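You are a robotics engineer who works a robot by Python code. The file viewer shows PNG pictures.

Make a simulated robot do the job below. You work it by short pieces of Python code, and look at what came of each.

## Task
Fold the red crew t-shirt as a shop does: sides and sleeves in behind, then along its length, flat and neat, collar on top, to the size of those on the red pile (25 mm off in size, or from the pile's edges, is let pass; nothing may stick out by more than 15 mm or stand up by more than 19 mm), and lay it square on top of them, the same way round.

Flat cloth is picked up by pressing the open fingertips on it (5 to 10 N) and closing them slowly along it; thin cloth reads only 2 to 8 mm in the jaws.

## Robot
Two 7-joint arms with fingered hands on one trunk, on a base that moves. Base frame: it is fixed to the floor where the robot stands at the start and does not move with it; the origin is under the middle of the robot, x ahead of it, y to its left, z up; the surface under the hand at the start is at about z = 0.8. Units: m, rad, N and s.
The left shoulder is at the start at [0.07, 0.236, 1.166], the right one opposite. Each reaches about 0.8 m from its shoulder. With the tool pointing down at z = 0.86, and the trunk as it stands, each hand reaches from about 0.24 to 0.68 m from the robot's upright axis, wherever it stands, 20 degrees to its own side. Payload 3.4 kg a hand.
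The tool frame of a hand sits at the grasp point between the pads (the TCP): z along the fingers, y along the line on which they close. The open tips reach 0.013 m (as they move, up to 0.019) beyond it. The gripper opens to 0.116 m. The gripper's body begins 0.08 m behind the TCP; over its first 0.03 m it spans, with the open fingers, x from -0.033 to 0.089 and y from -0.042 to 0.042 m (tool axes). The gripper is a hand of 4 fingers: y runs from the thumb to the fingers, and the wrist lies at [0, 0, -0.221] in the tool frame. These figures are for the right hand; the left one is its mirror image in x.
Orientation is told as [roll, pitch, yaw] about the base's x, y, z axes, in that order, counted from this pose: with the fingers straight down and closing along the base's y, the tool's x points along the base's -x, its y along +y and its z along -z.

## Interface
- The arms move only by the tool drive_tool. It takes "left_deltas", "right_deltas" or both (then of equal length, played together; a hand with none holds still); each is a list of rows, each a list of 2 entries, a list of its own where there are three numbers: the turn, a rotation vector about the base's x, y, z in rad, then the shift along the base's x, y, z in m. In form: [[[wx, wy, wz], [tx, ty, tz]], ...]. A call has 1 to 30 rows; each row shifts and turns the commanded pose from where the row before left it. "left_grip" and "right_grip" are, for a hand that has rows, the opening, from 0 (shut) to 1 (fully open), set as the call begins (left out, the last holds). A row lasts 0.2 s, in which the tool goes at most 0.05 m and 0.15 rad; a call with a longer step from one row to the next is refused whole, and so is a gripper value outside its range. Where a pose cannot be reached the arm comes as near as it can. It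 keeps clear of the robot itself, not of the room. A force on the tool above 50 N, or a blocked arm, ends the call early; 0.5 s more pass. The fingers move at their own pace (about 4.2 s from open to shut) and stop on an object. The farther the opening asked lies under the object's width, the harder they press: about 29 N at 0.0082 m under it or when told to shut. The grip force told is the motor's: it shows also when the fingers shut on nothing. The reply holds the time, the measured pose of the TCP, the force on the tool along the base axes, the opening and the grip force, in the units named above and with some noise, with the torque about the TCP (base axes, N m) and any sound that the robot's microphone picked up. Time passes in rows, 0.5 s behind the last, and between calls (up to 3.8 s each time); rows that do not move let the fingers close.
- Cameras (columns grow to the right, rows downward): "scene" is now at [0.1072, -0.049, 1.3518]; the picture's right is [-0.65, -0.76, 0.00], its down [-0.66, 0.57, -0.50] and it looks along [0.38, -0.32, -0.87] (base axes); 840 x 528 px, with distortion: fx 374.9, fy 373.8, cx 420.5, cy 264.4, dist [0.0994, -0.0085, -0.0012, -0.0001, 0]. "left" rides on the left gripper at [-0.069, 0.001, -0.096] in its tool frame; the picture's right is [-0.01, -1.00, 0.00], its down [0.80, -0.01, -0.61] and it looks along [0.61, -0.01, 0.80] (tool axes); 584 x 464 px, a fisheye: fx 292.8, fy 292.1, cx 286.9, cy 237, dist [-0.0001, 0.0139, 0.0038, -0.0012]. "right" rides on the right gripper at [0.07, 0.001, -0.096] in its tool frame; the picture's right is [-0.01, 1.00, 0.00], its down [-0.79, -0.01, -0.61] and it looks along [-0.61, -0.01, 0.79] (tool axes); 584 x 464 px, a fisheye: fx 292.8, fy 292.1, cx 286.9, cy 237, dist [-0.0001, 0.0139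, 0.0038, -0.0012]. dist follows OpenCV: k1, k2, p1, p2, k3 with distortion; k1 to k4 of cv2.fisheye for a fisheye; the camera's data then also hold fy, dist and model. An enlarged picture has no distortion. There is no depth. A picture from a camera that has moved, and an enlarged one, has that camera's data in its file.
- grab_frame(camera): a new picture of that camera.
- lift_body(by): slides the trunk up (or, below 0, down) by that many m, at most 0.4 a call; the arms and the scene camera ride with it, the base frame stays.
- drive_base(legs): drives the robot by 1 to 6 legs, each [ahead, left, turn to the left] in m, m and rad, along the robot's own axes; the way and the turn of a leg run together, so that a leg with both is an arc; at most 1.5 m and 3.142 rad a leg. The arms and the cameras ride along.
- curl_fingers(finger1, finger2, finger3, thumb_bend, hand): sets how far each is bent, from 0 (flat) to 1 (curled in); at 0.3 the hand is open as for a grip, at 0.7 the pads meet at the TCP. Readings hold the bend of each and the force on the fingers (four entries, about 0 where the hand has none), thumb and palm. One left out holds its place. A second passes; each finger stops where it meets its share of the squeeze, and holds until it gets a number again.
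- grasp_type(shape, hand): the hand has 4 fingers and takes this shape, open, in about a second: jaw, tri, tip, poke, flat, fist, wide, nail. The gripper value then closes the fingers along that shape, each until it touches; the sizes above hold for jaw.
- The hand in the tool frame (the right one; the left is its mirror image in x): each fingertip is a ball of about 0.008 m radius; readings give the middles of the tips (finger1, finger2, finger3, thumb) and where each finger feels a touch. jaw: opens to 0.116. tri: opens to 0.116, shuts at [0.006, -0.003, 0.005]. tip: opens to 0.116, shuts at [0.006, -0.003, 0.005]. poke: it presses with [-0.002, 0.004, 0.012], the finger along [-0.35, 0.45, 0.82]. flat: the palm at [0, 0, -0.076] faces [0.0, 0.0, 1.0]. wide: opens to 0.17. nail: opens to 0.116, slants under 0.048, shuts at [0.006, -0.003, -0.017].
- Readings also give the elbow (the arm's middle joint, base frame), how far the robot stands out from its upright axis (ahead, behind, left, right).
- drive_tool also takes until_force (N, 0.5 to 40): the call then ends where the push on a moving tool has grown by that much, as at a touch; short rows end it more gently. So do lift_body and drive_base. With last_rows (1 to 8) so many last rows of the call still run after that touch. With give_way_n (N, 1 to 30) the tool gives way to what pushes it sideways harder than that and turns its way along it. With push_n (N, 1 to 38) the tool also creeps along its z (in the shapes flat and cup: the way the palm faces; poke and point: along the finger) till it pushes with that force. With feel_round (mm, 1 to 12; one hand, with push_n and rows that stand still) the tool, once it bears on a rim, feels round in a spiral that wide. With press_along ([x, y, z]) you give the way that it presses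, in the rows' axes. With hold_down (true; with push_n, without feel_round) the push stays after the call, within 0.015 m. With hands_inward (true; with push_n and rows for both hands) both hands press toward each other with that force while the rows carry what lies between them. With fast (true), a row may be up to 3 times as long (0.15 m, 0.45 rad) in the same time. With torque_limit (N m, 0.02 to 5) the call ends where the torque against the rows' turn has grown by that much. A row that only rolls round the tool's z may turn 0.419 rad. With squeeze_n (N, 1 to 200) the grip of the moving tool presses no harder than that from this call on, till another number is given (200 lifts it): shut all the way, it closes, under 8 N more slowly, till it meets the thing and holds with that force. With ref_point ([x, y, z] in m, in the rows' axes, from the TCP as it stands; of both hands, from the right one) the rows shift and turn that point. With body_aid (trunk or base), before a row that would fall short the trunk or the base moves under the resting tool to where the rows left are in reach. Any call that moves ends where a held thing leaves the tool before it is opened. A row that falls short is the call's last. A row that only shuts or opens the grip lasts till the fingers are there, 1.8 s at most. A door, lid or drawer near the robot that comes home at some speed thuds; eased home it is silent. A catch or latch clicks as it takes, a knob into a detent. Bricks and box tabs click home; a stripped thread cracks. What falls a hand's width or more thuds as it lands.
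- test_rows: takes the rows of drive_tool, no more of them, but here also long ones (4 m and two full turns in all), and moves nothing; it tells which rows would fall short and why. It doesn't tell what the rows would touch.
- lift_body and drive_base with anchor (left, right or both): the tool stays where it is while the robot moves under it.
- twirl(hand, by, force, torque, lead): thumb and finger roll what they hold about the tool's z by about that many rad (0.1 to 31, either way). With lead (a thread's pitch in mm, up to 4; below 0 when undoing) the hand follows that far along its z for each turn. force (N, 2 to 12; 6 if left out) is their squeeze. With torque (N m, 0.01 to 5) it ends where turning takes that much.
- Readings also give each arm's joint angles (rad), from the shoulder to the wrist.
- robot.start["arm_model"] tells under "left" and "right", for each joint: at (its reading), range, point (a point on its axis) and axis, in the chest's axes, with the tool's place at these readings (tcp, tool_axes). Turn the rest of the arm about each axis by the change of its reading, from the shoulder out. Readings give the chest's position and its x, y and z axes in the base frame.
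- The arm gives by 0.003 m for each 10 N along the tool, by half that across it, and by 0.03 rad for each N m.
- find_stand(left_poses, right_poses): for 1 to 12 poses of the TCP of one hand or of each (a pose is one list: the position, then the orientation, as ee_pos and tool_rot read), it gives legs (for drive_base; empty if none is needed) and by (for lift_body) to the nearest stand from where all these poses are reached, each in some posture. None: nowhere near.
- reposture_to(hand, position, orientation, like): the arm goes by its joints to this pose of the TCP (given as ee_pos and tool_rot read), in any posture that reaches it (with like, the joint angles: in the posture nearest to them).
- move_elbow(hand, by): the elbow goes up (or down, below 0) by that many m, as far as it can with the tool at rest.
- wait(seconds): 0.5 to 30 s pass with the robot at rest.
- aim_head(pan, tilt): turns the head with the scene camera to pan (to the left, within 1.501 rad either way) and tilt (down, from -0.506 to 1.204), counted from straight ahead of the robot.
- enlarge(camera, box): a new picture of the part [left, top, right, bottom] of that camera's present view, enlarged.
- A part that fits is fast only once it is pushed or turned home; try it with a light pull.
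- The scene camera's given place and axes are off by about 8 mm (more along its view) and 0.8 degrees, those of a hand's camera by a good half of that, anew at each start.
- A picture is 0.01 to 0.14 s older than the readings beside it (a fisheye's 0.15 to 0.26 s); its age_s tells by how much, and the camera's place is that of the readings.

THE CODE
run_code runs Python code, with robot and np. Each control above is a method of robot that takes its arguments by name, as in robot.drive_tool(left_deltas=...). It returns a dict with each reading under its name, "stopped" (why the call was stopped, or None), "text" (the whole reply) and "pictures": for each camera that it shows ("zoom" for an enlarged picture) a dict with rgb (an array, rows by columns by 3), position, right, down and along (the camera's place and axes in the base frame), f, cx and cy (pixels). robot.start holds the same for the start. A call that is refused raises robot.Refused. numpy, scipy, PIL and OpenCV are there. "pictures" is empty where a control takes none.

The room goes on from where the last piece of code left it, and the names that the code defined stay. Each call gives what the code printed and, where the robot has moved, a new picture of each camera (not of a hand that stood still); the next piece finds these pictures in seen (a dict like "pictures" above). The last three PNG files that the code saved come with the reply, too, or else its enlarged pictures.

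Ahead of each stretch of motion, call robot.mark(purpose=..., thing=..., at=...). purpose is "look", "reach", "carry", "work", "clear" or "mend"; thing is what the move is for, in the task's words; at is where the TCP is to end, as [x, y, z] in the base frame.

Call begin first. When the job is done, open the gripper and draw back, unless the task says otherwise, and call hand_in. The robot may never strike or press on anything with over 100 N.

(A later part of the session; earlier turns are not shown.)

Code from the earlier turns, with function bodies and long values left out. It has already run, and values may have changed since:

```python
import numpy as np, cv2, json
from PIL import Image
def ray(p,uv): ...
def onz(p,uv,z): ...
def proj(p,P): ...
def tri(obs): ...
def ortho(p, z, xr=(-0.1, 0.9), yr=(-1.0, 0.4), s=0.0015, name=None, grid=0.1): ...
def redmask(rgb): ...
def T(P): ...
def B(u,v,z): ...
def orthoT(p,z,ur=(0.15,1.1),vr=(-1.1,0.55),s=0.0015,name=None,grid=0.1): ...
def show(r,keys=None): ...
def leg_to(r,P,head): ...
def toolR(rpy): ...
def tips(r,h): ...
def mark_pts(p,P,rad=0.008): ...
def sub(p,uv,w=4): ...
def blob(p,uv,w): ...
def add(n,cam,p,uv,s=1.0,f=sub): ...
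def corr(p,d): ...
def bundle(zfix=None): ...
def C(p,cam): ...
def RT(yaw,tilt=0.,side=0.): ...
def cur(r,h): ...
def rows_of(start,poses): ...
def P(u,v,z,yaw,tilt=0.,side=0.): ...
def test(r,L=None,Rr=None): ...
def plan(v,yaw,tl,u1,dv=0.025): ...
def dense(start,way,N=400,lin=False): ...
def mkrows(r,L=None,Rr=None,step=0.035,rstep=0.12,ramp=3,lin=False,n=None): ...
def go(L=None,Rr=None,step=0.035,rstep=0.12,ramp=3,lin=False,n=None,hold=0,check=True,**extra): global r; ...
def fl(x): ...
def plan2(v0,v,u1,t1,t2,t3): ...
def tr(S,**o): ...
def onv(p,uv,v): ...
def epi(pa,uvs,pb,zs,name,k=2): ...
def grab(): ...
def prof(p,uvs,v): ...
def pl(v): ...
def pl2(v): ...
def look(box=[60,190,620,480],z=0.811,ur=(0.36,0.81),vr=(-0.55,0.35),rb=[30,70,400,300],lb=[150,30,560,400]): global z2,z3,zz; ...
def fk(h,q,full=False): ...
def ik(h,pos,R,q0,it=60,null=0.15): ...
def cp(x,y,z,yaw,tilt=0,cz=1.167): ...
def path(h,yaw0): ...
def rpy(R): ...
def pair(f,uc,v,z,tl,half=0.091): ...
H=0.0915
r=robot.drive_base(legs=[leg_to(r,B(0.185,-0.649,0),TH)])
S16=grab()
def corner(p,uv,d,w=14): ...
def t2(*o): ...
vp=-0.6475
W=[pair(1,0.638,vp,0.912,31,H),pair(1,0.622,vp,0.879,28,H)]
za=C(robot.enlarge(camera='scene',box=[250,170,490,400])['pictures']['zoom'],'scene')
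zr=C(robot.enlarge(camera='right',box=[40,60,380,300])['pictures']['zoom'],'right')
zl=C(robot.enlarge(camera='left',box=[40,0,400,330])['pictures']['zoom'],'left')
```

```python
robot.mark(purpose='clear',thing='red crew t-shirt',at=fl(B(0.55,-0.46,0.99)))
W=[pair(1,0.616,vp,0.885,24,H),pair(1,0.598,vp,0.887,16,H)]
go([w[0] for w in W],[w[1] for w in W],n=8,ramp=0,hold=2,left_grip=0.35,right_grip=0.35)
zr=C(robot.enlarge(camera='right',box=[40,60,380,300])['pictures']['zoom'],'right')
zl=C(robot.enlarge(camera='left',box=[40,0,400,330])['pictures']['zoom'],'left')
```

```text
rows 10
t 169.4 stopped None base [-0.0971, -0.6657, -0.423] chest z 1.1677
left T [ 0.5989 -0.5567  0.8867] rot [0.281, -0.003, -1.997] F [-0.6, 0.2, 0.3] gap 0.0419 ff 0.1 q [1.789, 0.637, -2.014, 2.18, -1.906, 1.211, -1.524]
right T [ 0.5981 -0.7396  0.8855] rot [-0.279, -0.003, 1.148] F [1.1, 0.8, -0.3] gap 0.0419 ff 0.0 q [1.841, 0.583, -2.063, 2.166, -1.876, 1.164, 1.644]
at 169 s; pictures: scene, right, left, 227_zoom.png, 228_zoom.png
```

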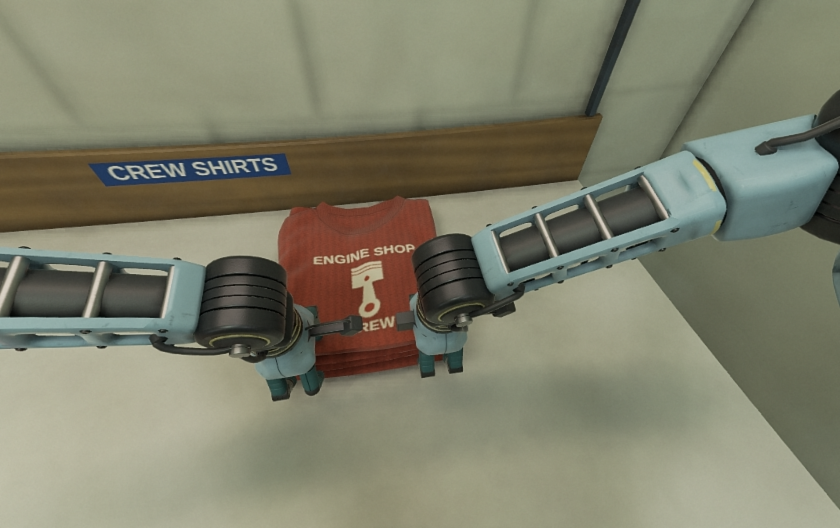

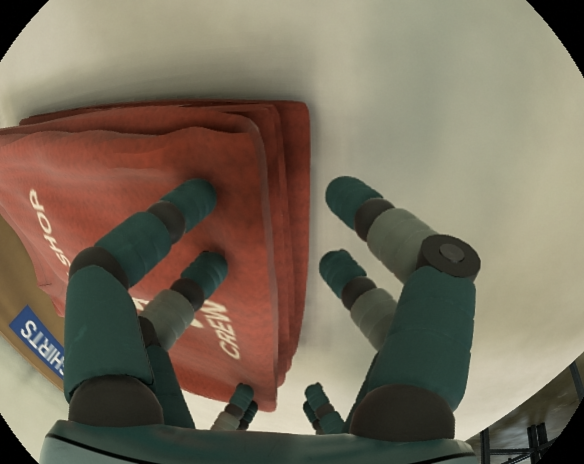

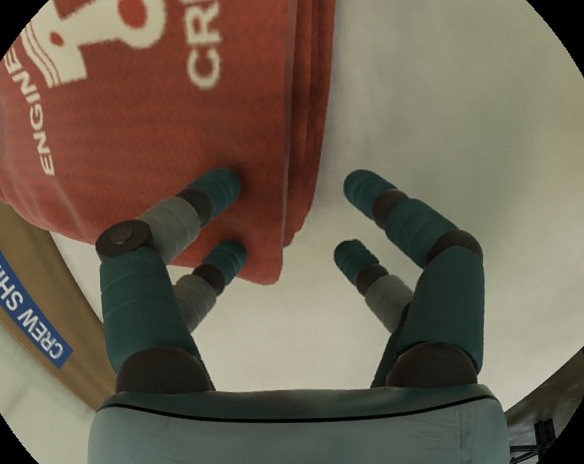

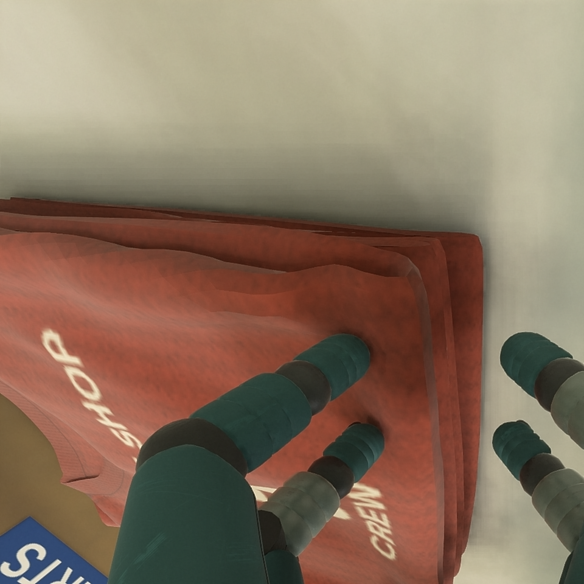

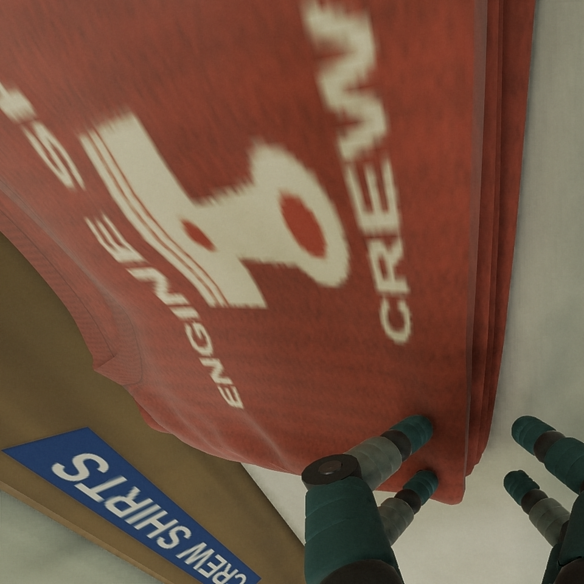

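```python
L=[P(0.595,-0.55,0.93,-85,12),P(0.60,-0.44,0.985,-10,5),P(0.63,-0.33,0.99,75,0)]
Rr=[P(0.595,-0.745,0.93,90,12),P(0.61,-0.86,0.98,85,5),P(0.64,-0.96,0.99,75,0)]
robot.mark(purpose='clear',thing='red crew t-shirt',at=fl(B(0.63,-0.33,0.99)))
go(L,Rr,step=0.03,rstep=0.14,ramp=2,hold=2,left_grip=1,right_grip=1)
```

```text
rows 26
t 174.7 stopped None base [-0.0971, -0.6657, -0.423] chest z 1.1665
left T [ 0.63   -0.3296  0.989 ] rot [-0.002, -0.002, 0.887] F [-1.5, -0.5, -0.4] gap 0.1152 ff 0.1 q [2.039, 1.218, -1.972, 1.902, -1.414, 1.557, 0.393]
right T [ 0.6397 -0.9598  0.99  ] rot [0.005, 0.002, 0.89] F [0.0, 0.3, -0.2] gap 0.1158 ff 0.1 q [2.056, 1.141, -2.005, 1.861, -1.377, 1.531, 0.925]
at 175 s; pictures: scene, right, left
```

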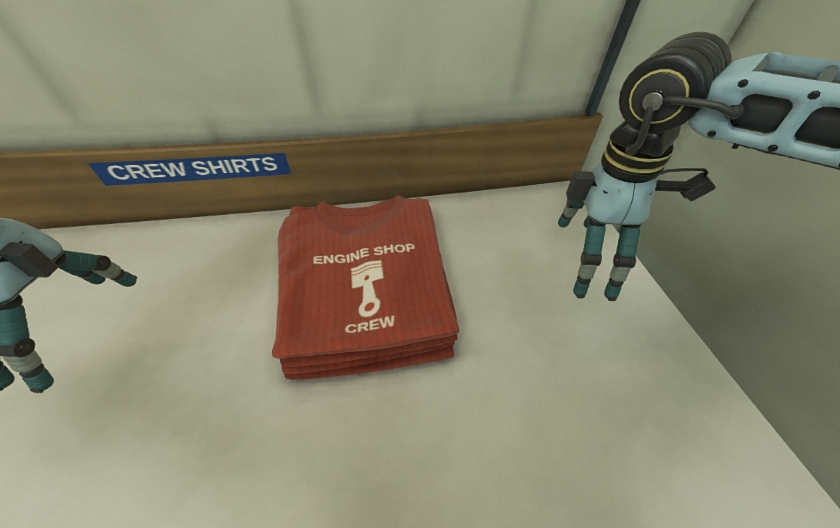

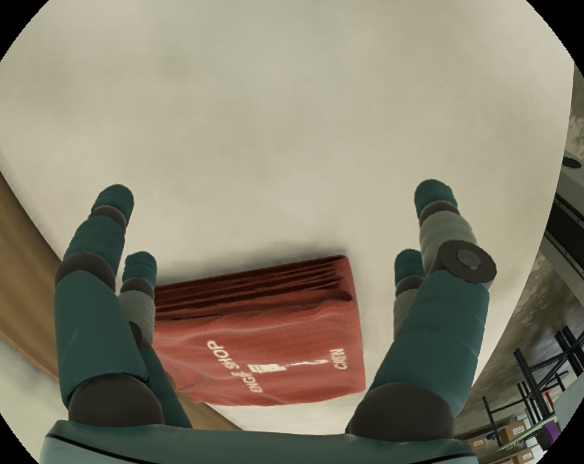

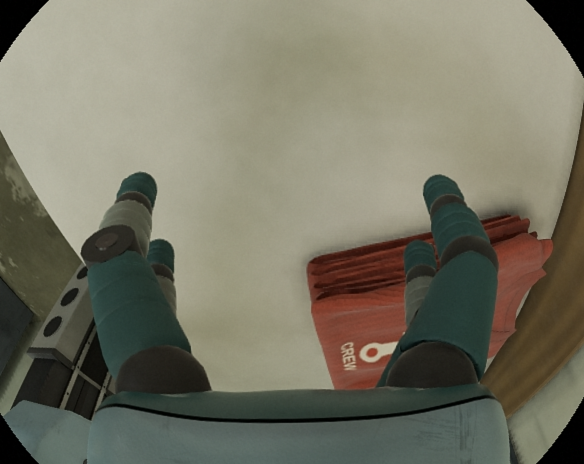

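```python
za=C(robot.enlarge(camera='scene',box=[245,180,490,395])['pictures']['zoom'],'scene')
zr=C(robot.enlarge(camera='right',box=[135,235,385,425])['pictures']['zoom'],'right')
zl=C(robot.enlarge(camera='left',box=[295,190,570,400])['pictures']['zoom'],'left')
for n,p in zip('abc',(za,zr,zl)):
    im=p['rgb'] if n=='a' else p['rgb'][::-1,::-1]
    im=np.clip((im/255.)**0.75*255,0,255).astype(np.uint8)
    Image.fromarray(im).resize((int(im.shape[1]*1.5),int(im.shape[0]*1.5)),Image.BICUBIC).save(n+'.png'); print(im.shape)
```

```text
(526, 840, 3)
(584, 584, 3)
(584, 584, 3)
at 175 s; pictures: a.png, b.png, c.png
```

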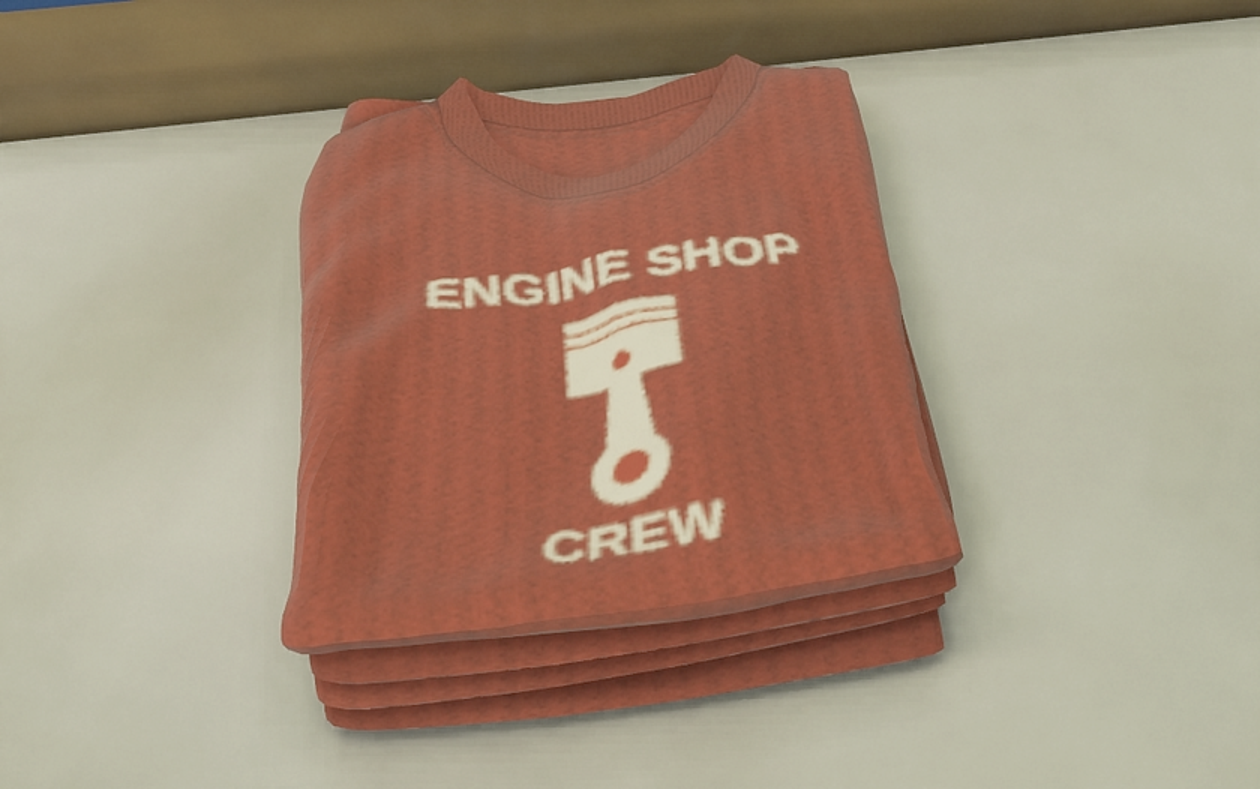

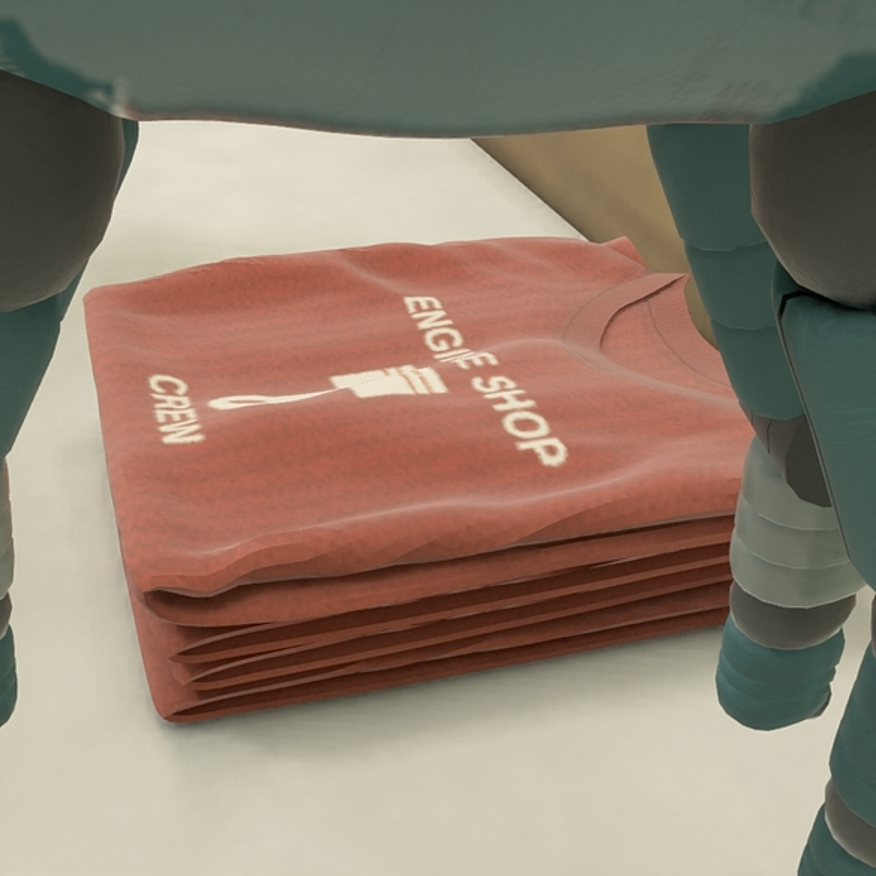

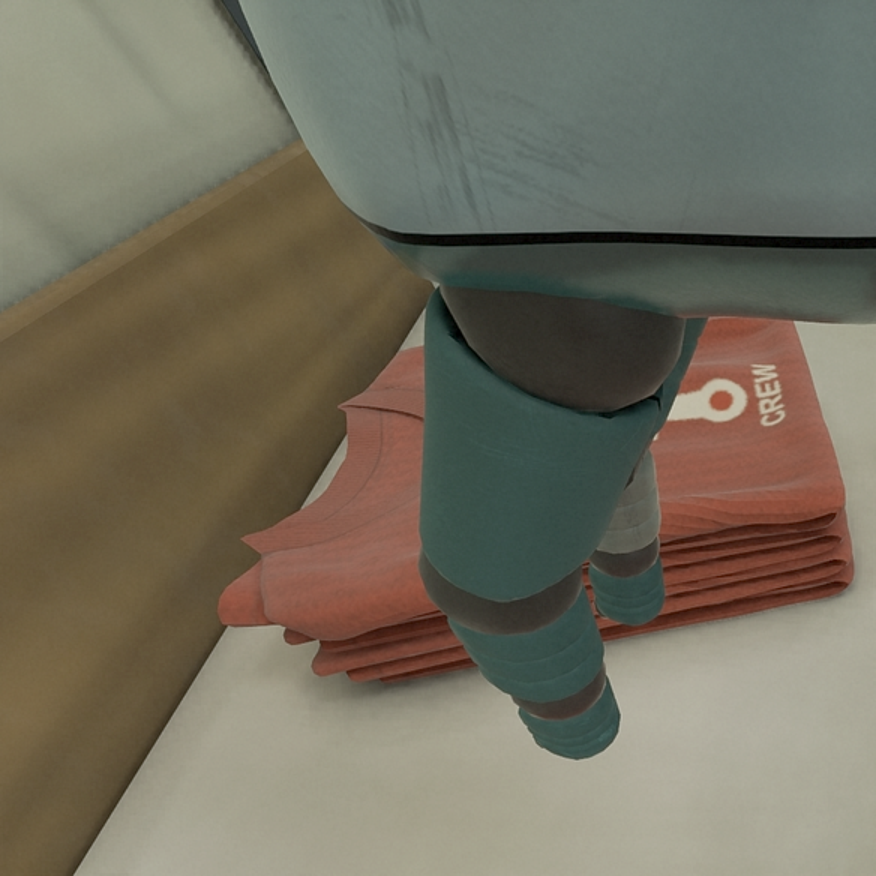

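```python
A=lambda x,y:(za,(x/1.5,y/1.5)); Bb=lambda x,y:(zr,(583-x/1.5,583-y/1.5)); Cc=lambda x,y:(zl,(583-x/1.5,583-y/1.5))
for n,o in [('near L',(A(284,640),Bb(86,295),Cc(843,503))),('near R',(A(962,555),Bb(140,590))),('hem far L',(A(353,101),Bb(627,238),Cc(222,600))),('collar L',(A(462,78),Bb(688,276),Cc(243,538))),('collar R',(A(737,54),Cc(340,406))),
            ('ring',(A(631,466),Bb(228,404),Cc(721,400))),('E',(A(428,295),Bb(420,297))),('P',(A(797,243),Bb(555,466))),('C',(A(544,548),Bb(163,376),Cc(772,425))),('W',(A(722,518),Bb(185,443),Cc(765,367)))]:
    print(n,t2(*o))
for v in(-0.51,-0.525):
    print('left edge outline at v',v,[np.round(onv(zr,Bb(*q)[1],v)[[0,2]],3).tolist() for q in [(100,287),(170,272),(230,258),(320,251),(390,243),(440,245),(530,237),(590,242),(625,237)]])
for v in(-0.76,-0.775):
    print('right ridge at v',v,[np.round(onv(zr,Bb(*q)[1],v)[[0,2]],3).tolist() for q in [(200,552),(280,520),(380,512),(450,497),(520,490),(600,490),(700,490)]])
print('pile left',T(onz(za,[(330/1.5,720/1.5)],0.808)),'pile right',T(onz(za,[(942/1.5,645/1.5)],0.808)))
a=orthoT(za,0.876,ur=(0.56,1.0),vr=(-0.84,-0.46),s=0.0007,grid=0.05); b=orthoT(S16['scene'],0.85,ur=(0.56,1.0),vr=(-0.84,-0.46),s=0.0007,grid=0.05)
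Image.fromarray(np.hstack([a,b])).save('a.png')
```

```text
near L (array([ 0.6113, -0.513 ,  0.8799]), [0.0004, 0.0011, 0.0008])
near R (array([ 0.6067, -0.7818,  0.8834]), [0.0013, 0.0013])
hem far L (array([ 0.9434, -0.5217,  0.8766]), [0.0024, 0.002, 0.0013])
collar L (array([ 0.9567, -0.5778,  0.8742]), [0.0007, 0.0002, 0.0005])
collar R (array([ 0.9588, -0.7334,  0.87  ]), [0.0, 0.0])
ring (array([ 0.6715, -0.6514,  0.8793]), [0.0017, 0.0057, 0.0045])
E (array([ 0.7932, -0.5628,  0.8753]), [0.0014, 0.0014])
P (array([ 0.7942, -0.7432,  0.8792]), [0.0003, 0.0003])
C (array([ 0.6411, -0.613 ,  0.8766]), [0.0013, 0.0017, 0.0024])
W (array([ 0.6394, -0.6869,  0.8822]), [0.0009, 0.0012, 0.0009])
left edge outline at v -0.51 [[0.619, 0.882], [0.66, 0.885], [0.695, 0.888], [0.749, 0.886], [0.793, 0.886], [0.825, 0.881], [0.885, 0.879], [0.927, 0.872], [0.952, 0.872]]
left edge outline at v -0.525 [[0.619, 0.887], [0.659, 0.891], [0.693, 0.894], [0.745, 0.892], [0.788, 0.891], [0.819, 0.887], [0.877, 0.885], [0.918, 0.878], [0.942, 0.878]]
right ridge at v -0.76 [[0.634, 0.88], [0.667, 0.888], [0.708, 0.884], [0.738, 0.885], [0.77, 0.882], [0.808, 0.875], [0.861, 0.865]]
right ridge at v -0.775 [[0.633, 0.891], [0.664, 0.899], [0.703, 0.895], [0.731, 0.896], [0.761, 0.894], [0.797, 0.887], [0.847, 0.878]]
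pile left [[ 0.6121 -0.5121  0.808 ]] pile right [[ 0.6052 -0.7796  0.808 ]]
at 175 s; pictures: a.png
```

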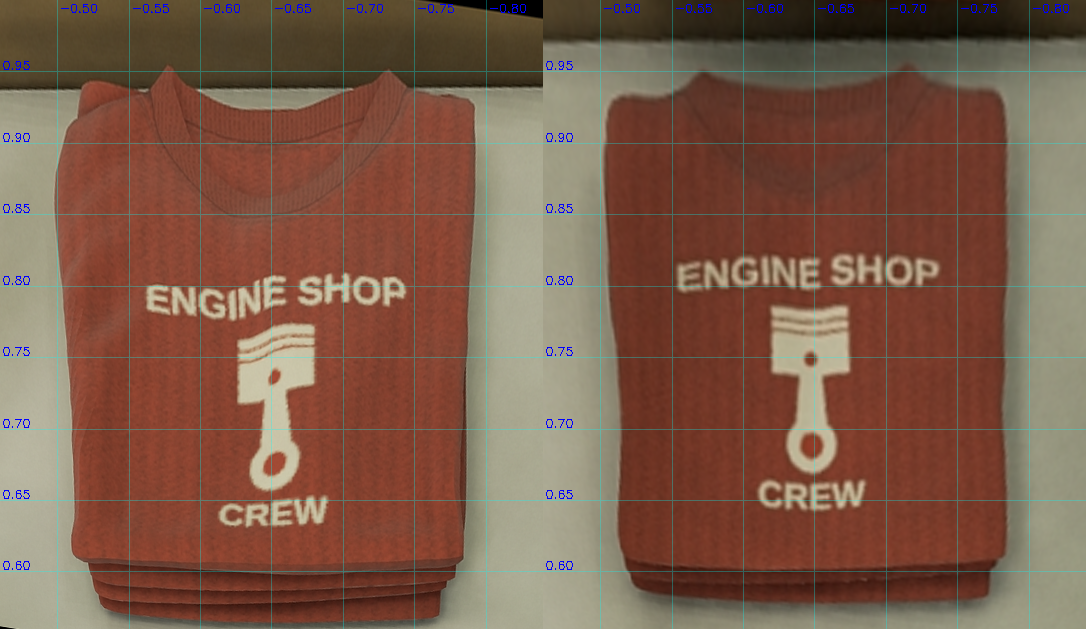

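```python
import glob
fs=sorted(glob.glob('pics/*'))[-22:]; print(fs)
im=Image.open([f for f in glob.glob('pics/227_zoom.png')][0]); print(im.info)
```

```text
['pics/227_zoom.json', 'pics/227_zoom.png', 'pics/228_zoom.json', 'pics/228_zoom.png', 'pics/229_left.json', 'pics/229_left.png', 'pics/229_right.json', 'pics/229_right.png', 'pics/229_scene.json', 'pics/229_scene.png', 'pics/232_left.json', 'pics/232_left.png', 'pics/232_right.json', 'pics/232_right.png', 'pics/232_scene.json', 'pics/232_scene.png', 'pics/233_zoom.json', 'pics/233_zoom.png', 'pics/234_zoom.json', 'pics/234_zoom.png', 'pics/235_zoom.json', 'pics/235_zoom.png']
{}
at 175 s; pictures: none, as the robot has not moved
```

```python
def load(n,cam):
    d=json.load(open(f'pics/{n}.json')); p={k:(np.array(v) if isinstance(v,list) else v) for k,v in d.items()}
    p['rgb']=np.array(Image.open(f'pics/{n}.png').convert('RGB')); return C(p,cam)
print(json.load(open('pics/227_zoom.json')))
pr0,pl0=load('227_zoom','right'),load('228_zoom','left')
zs1=C(robot.enlarge(camera='scene',box=[330,250,470,350])['pictures']['zoom'],'scene')
zs2=C(robot.enlarge(camera='scene',box=[265,260,405,365])['pictures']['zoom'],'scene')
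zr1=C(robot.enlarge(camera='right',box=[190,270,370,370])['pictures']['zoom'],'right')
zl1=C(robot.enlarge(camera='left',box=[300,250,420,380])['pictures']['zoom'],'left')
ur,vr,s=(0.59,0.97),(-0.81,-0.49),0.001
def hp(p,z):
    im=orthoT(p,z,ur=ur,vr=vr,s=s,grid=0).astype(np.float32); ok=(im[...,0]>1.25*im[...,1]+5)|((im[...,1]>120)&(im[...,0]>im[...,1]+5))
    g=np.log(im[...,0]+im[...,1]+10); g=cv2.GaussianBlur(g,(0,0),1.2)-cv2.GaussianBlur(g,(0,0),5)
    return np.clip(g,-0.04,0.04)*ok,ok.astype(np.float32)
def sweep(pairs,sig=7):
    zs=np.arange(0.86,0.906,0.001); vol=[]
    for z in zs:
        cache={}; sc=0
        for a,b in pairs:
            for p in(a,b):
                if id(p) not in cache: cache[id(p)]=hp(p,z)
            (A_,ma),(B_,mb)=cache[id(a)],cache[id(b)]; G=lambda x:cv2.GaussianBlur(x,(0,0),sig); m=ma*mb
            sc=sc+G(A_*B_*m)/np.sqrt(G(A_*A_*m)*G(B_*B_*m)+1e-12)*G(m)
        vol.append(sc)
    vol=np.array(vol); return zs[vol.argmax(0)],vol.max(0)
Hm,Q=sweep([(za,zr),(za,pr0),(zr1,pr0),(zs1,zr1),(za,pl0),(zs2,zl1),(za,zl),(pr0,pl0)])
us=np.arange(ur[1],ur[0],-s); vs=np.arange(vr[1],vr[0],-s)
cols=list(range(25,300,15))
print('      '+' '.join('%4d'%round(-vs[c]*1000) for c in cols))
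for i in range(30,360,20): print('%.3f '%us[i]+' '.join(('%4d'%round(Hm[i,c]*1000)) if Q[i,c]>0.7 else '   .' for c in cols))
col=cv2.applyColorMap(np.clip((Hm-0.86)/0.045*255,0,255).astype(np.uint8),cv2.COLORMAP_JET)[...,::-1]*(Q>0.6)[...,None]
Image.fromarray(np.hstack([col.astype(np.uint8),orthoT(za,0.879,ur=ur,vr=vr,s=s,grid=0.05),orthoT(pr0,0.882,ur=ur,vr=vr,s=s,grid=0.05),orthoT(zr1,0.882,ur=ur,vr=vr,s=s,grid=0.05)])).save('a.png')
Image.fromarray(zr1['rgb'][::-1,::-1]).save('b.png'); Image.fromarray(zs1['rgb']).save('c.png')
```

```text
{'position': [0.1859, -0.9726, 0.9778], 'right': [-0.8719, 0.4048, -0.2755], 'down': [0.1801, 0.7884, 0.5883], 'along': [0.4554, 0.4633, -0.7603], 'f': 343.6, 'cx': 454.2, 'cy': 405.3, 'age_s': 0.235}
       515  530  545  560  575  590  605  620  635  650  665  680  695  710  725  740  755  770  785
0.940  866  877    .  872  873  872    .    .    .    .    .    .    .    .    .    .    .    .    .
0.920  868  877  876  871  871  871  863  865    .    .    .    .  863    .    .    .    .    .    .
0.900    .  885  873  871  871  870  866  865  864  865  866  867    .    .    .    .    .    .    .
0.880    .  878  875  873  872    .  884  885  872  879  879    .    .    .    .    .    .    .    .
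0.860    .  879  877  875  875  867    .  894  888  887  874  874    .    .  881  881    .    .    .
0.840    .  880  878  876  875  875  874  870  876  875  875  882  883  882  880    .    .    .    .
0.820  864    .  876  875  875  875  874  893  893  882  882  883  884  882  881  880    .  864    .
0.800  880  879  877  876  873  875  872  872  904  905  882  883  885  884  883  881  877  864    .
0.780  885  885  879  877  874  875  872  872  873  879  881  884  885  884  883  880  877  881    .
0.760  886  887  883  878  876  876  875  872  872  903  883  885  886  886  884  877  877  883  872
0.740    .    .  881  878  875  876  875  872  872  870    .  887  887  885  882  877  878  885  872
0.720    .    .    .  876  875  876  875  872  873  876  882  888  888  885  860  877  878  886  873
0.700    .  889  897  875  875  875  874  872  874  875  882  892  889  860  860  877  878  885  873
0.680  864  888  897  875  876  875  874  873  873  874  886  887  888  868  876  876  865  874  874
0.660    .  887  891  870  876  876  875  874  875  877  883  886  872  861  876  876  865  881  876
0.640    .  886  887  872  878  878  878  878  876  879  882  884  884  889  878  878  900  899  876
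0.620  872  862  861  863  891  890  891  877  877  877  883  884  885    .    .    .  868    .    .
at 175 s; pictures: a.png, b.png, c.png
```

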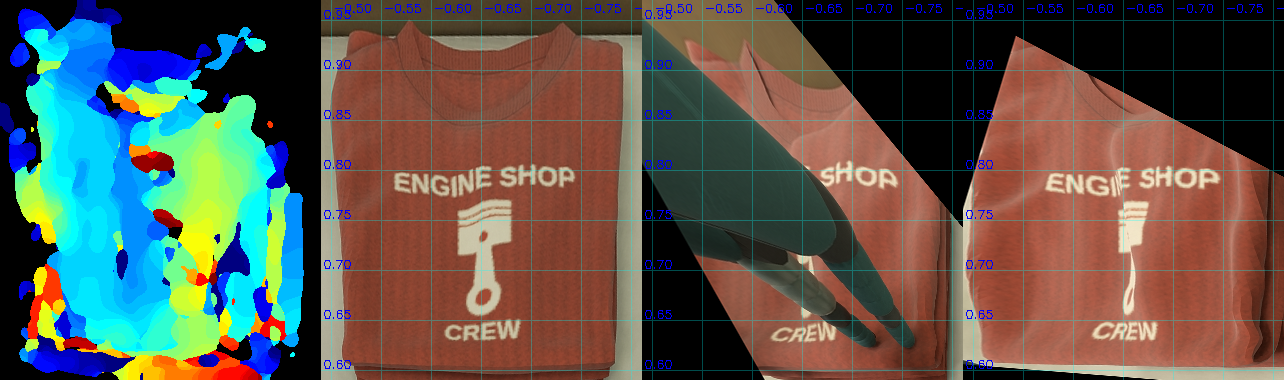

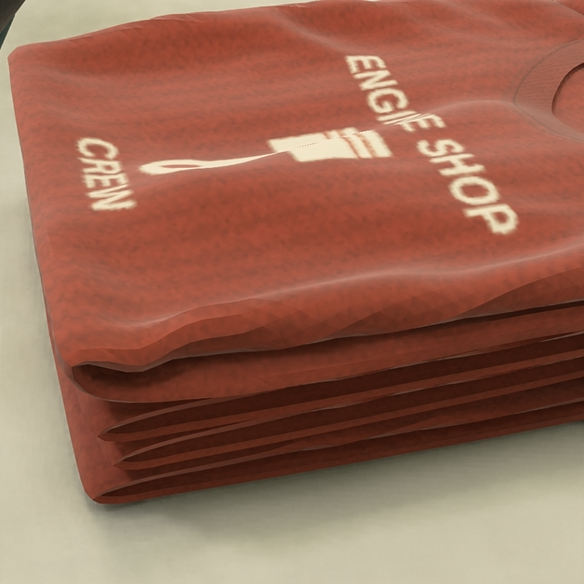

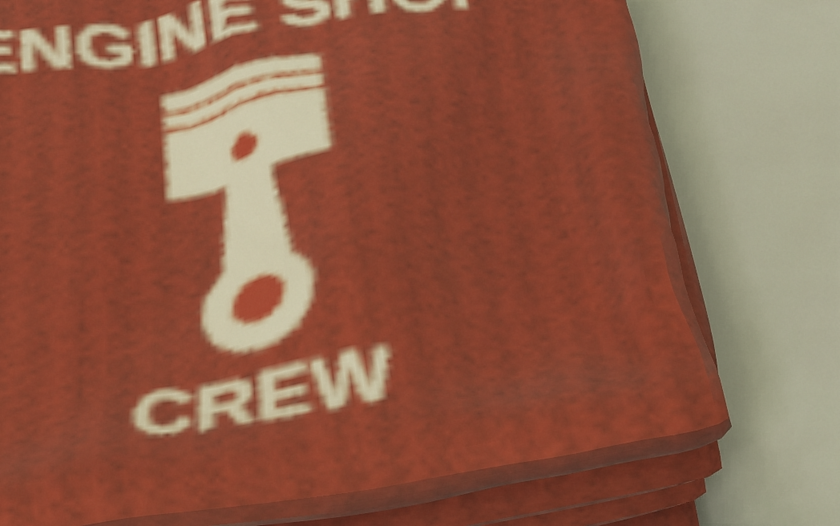

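Request:
hand_in()

```text
Handed in.
```

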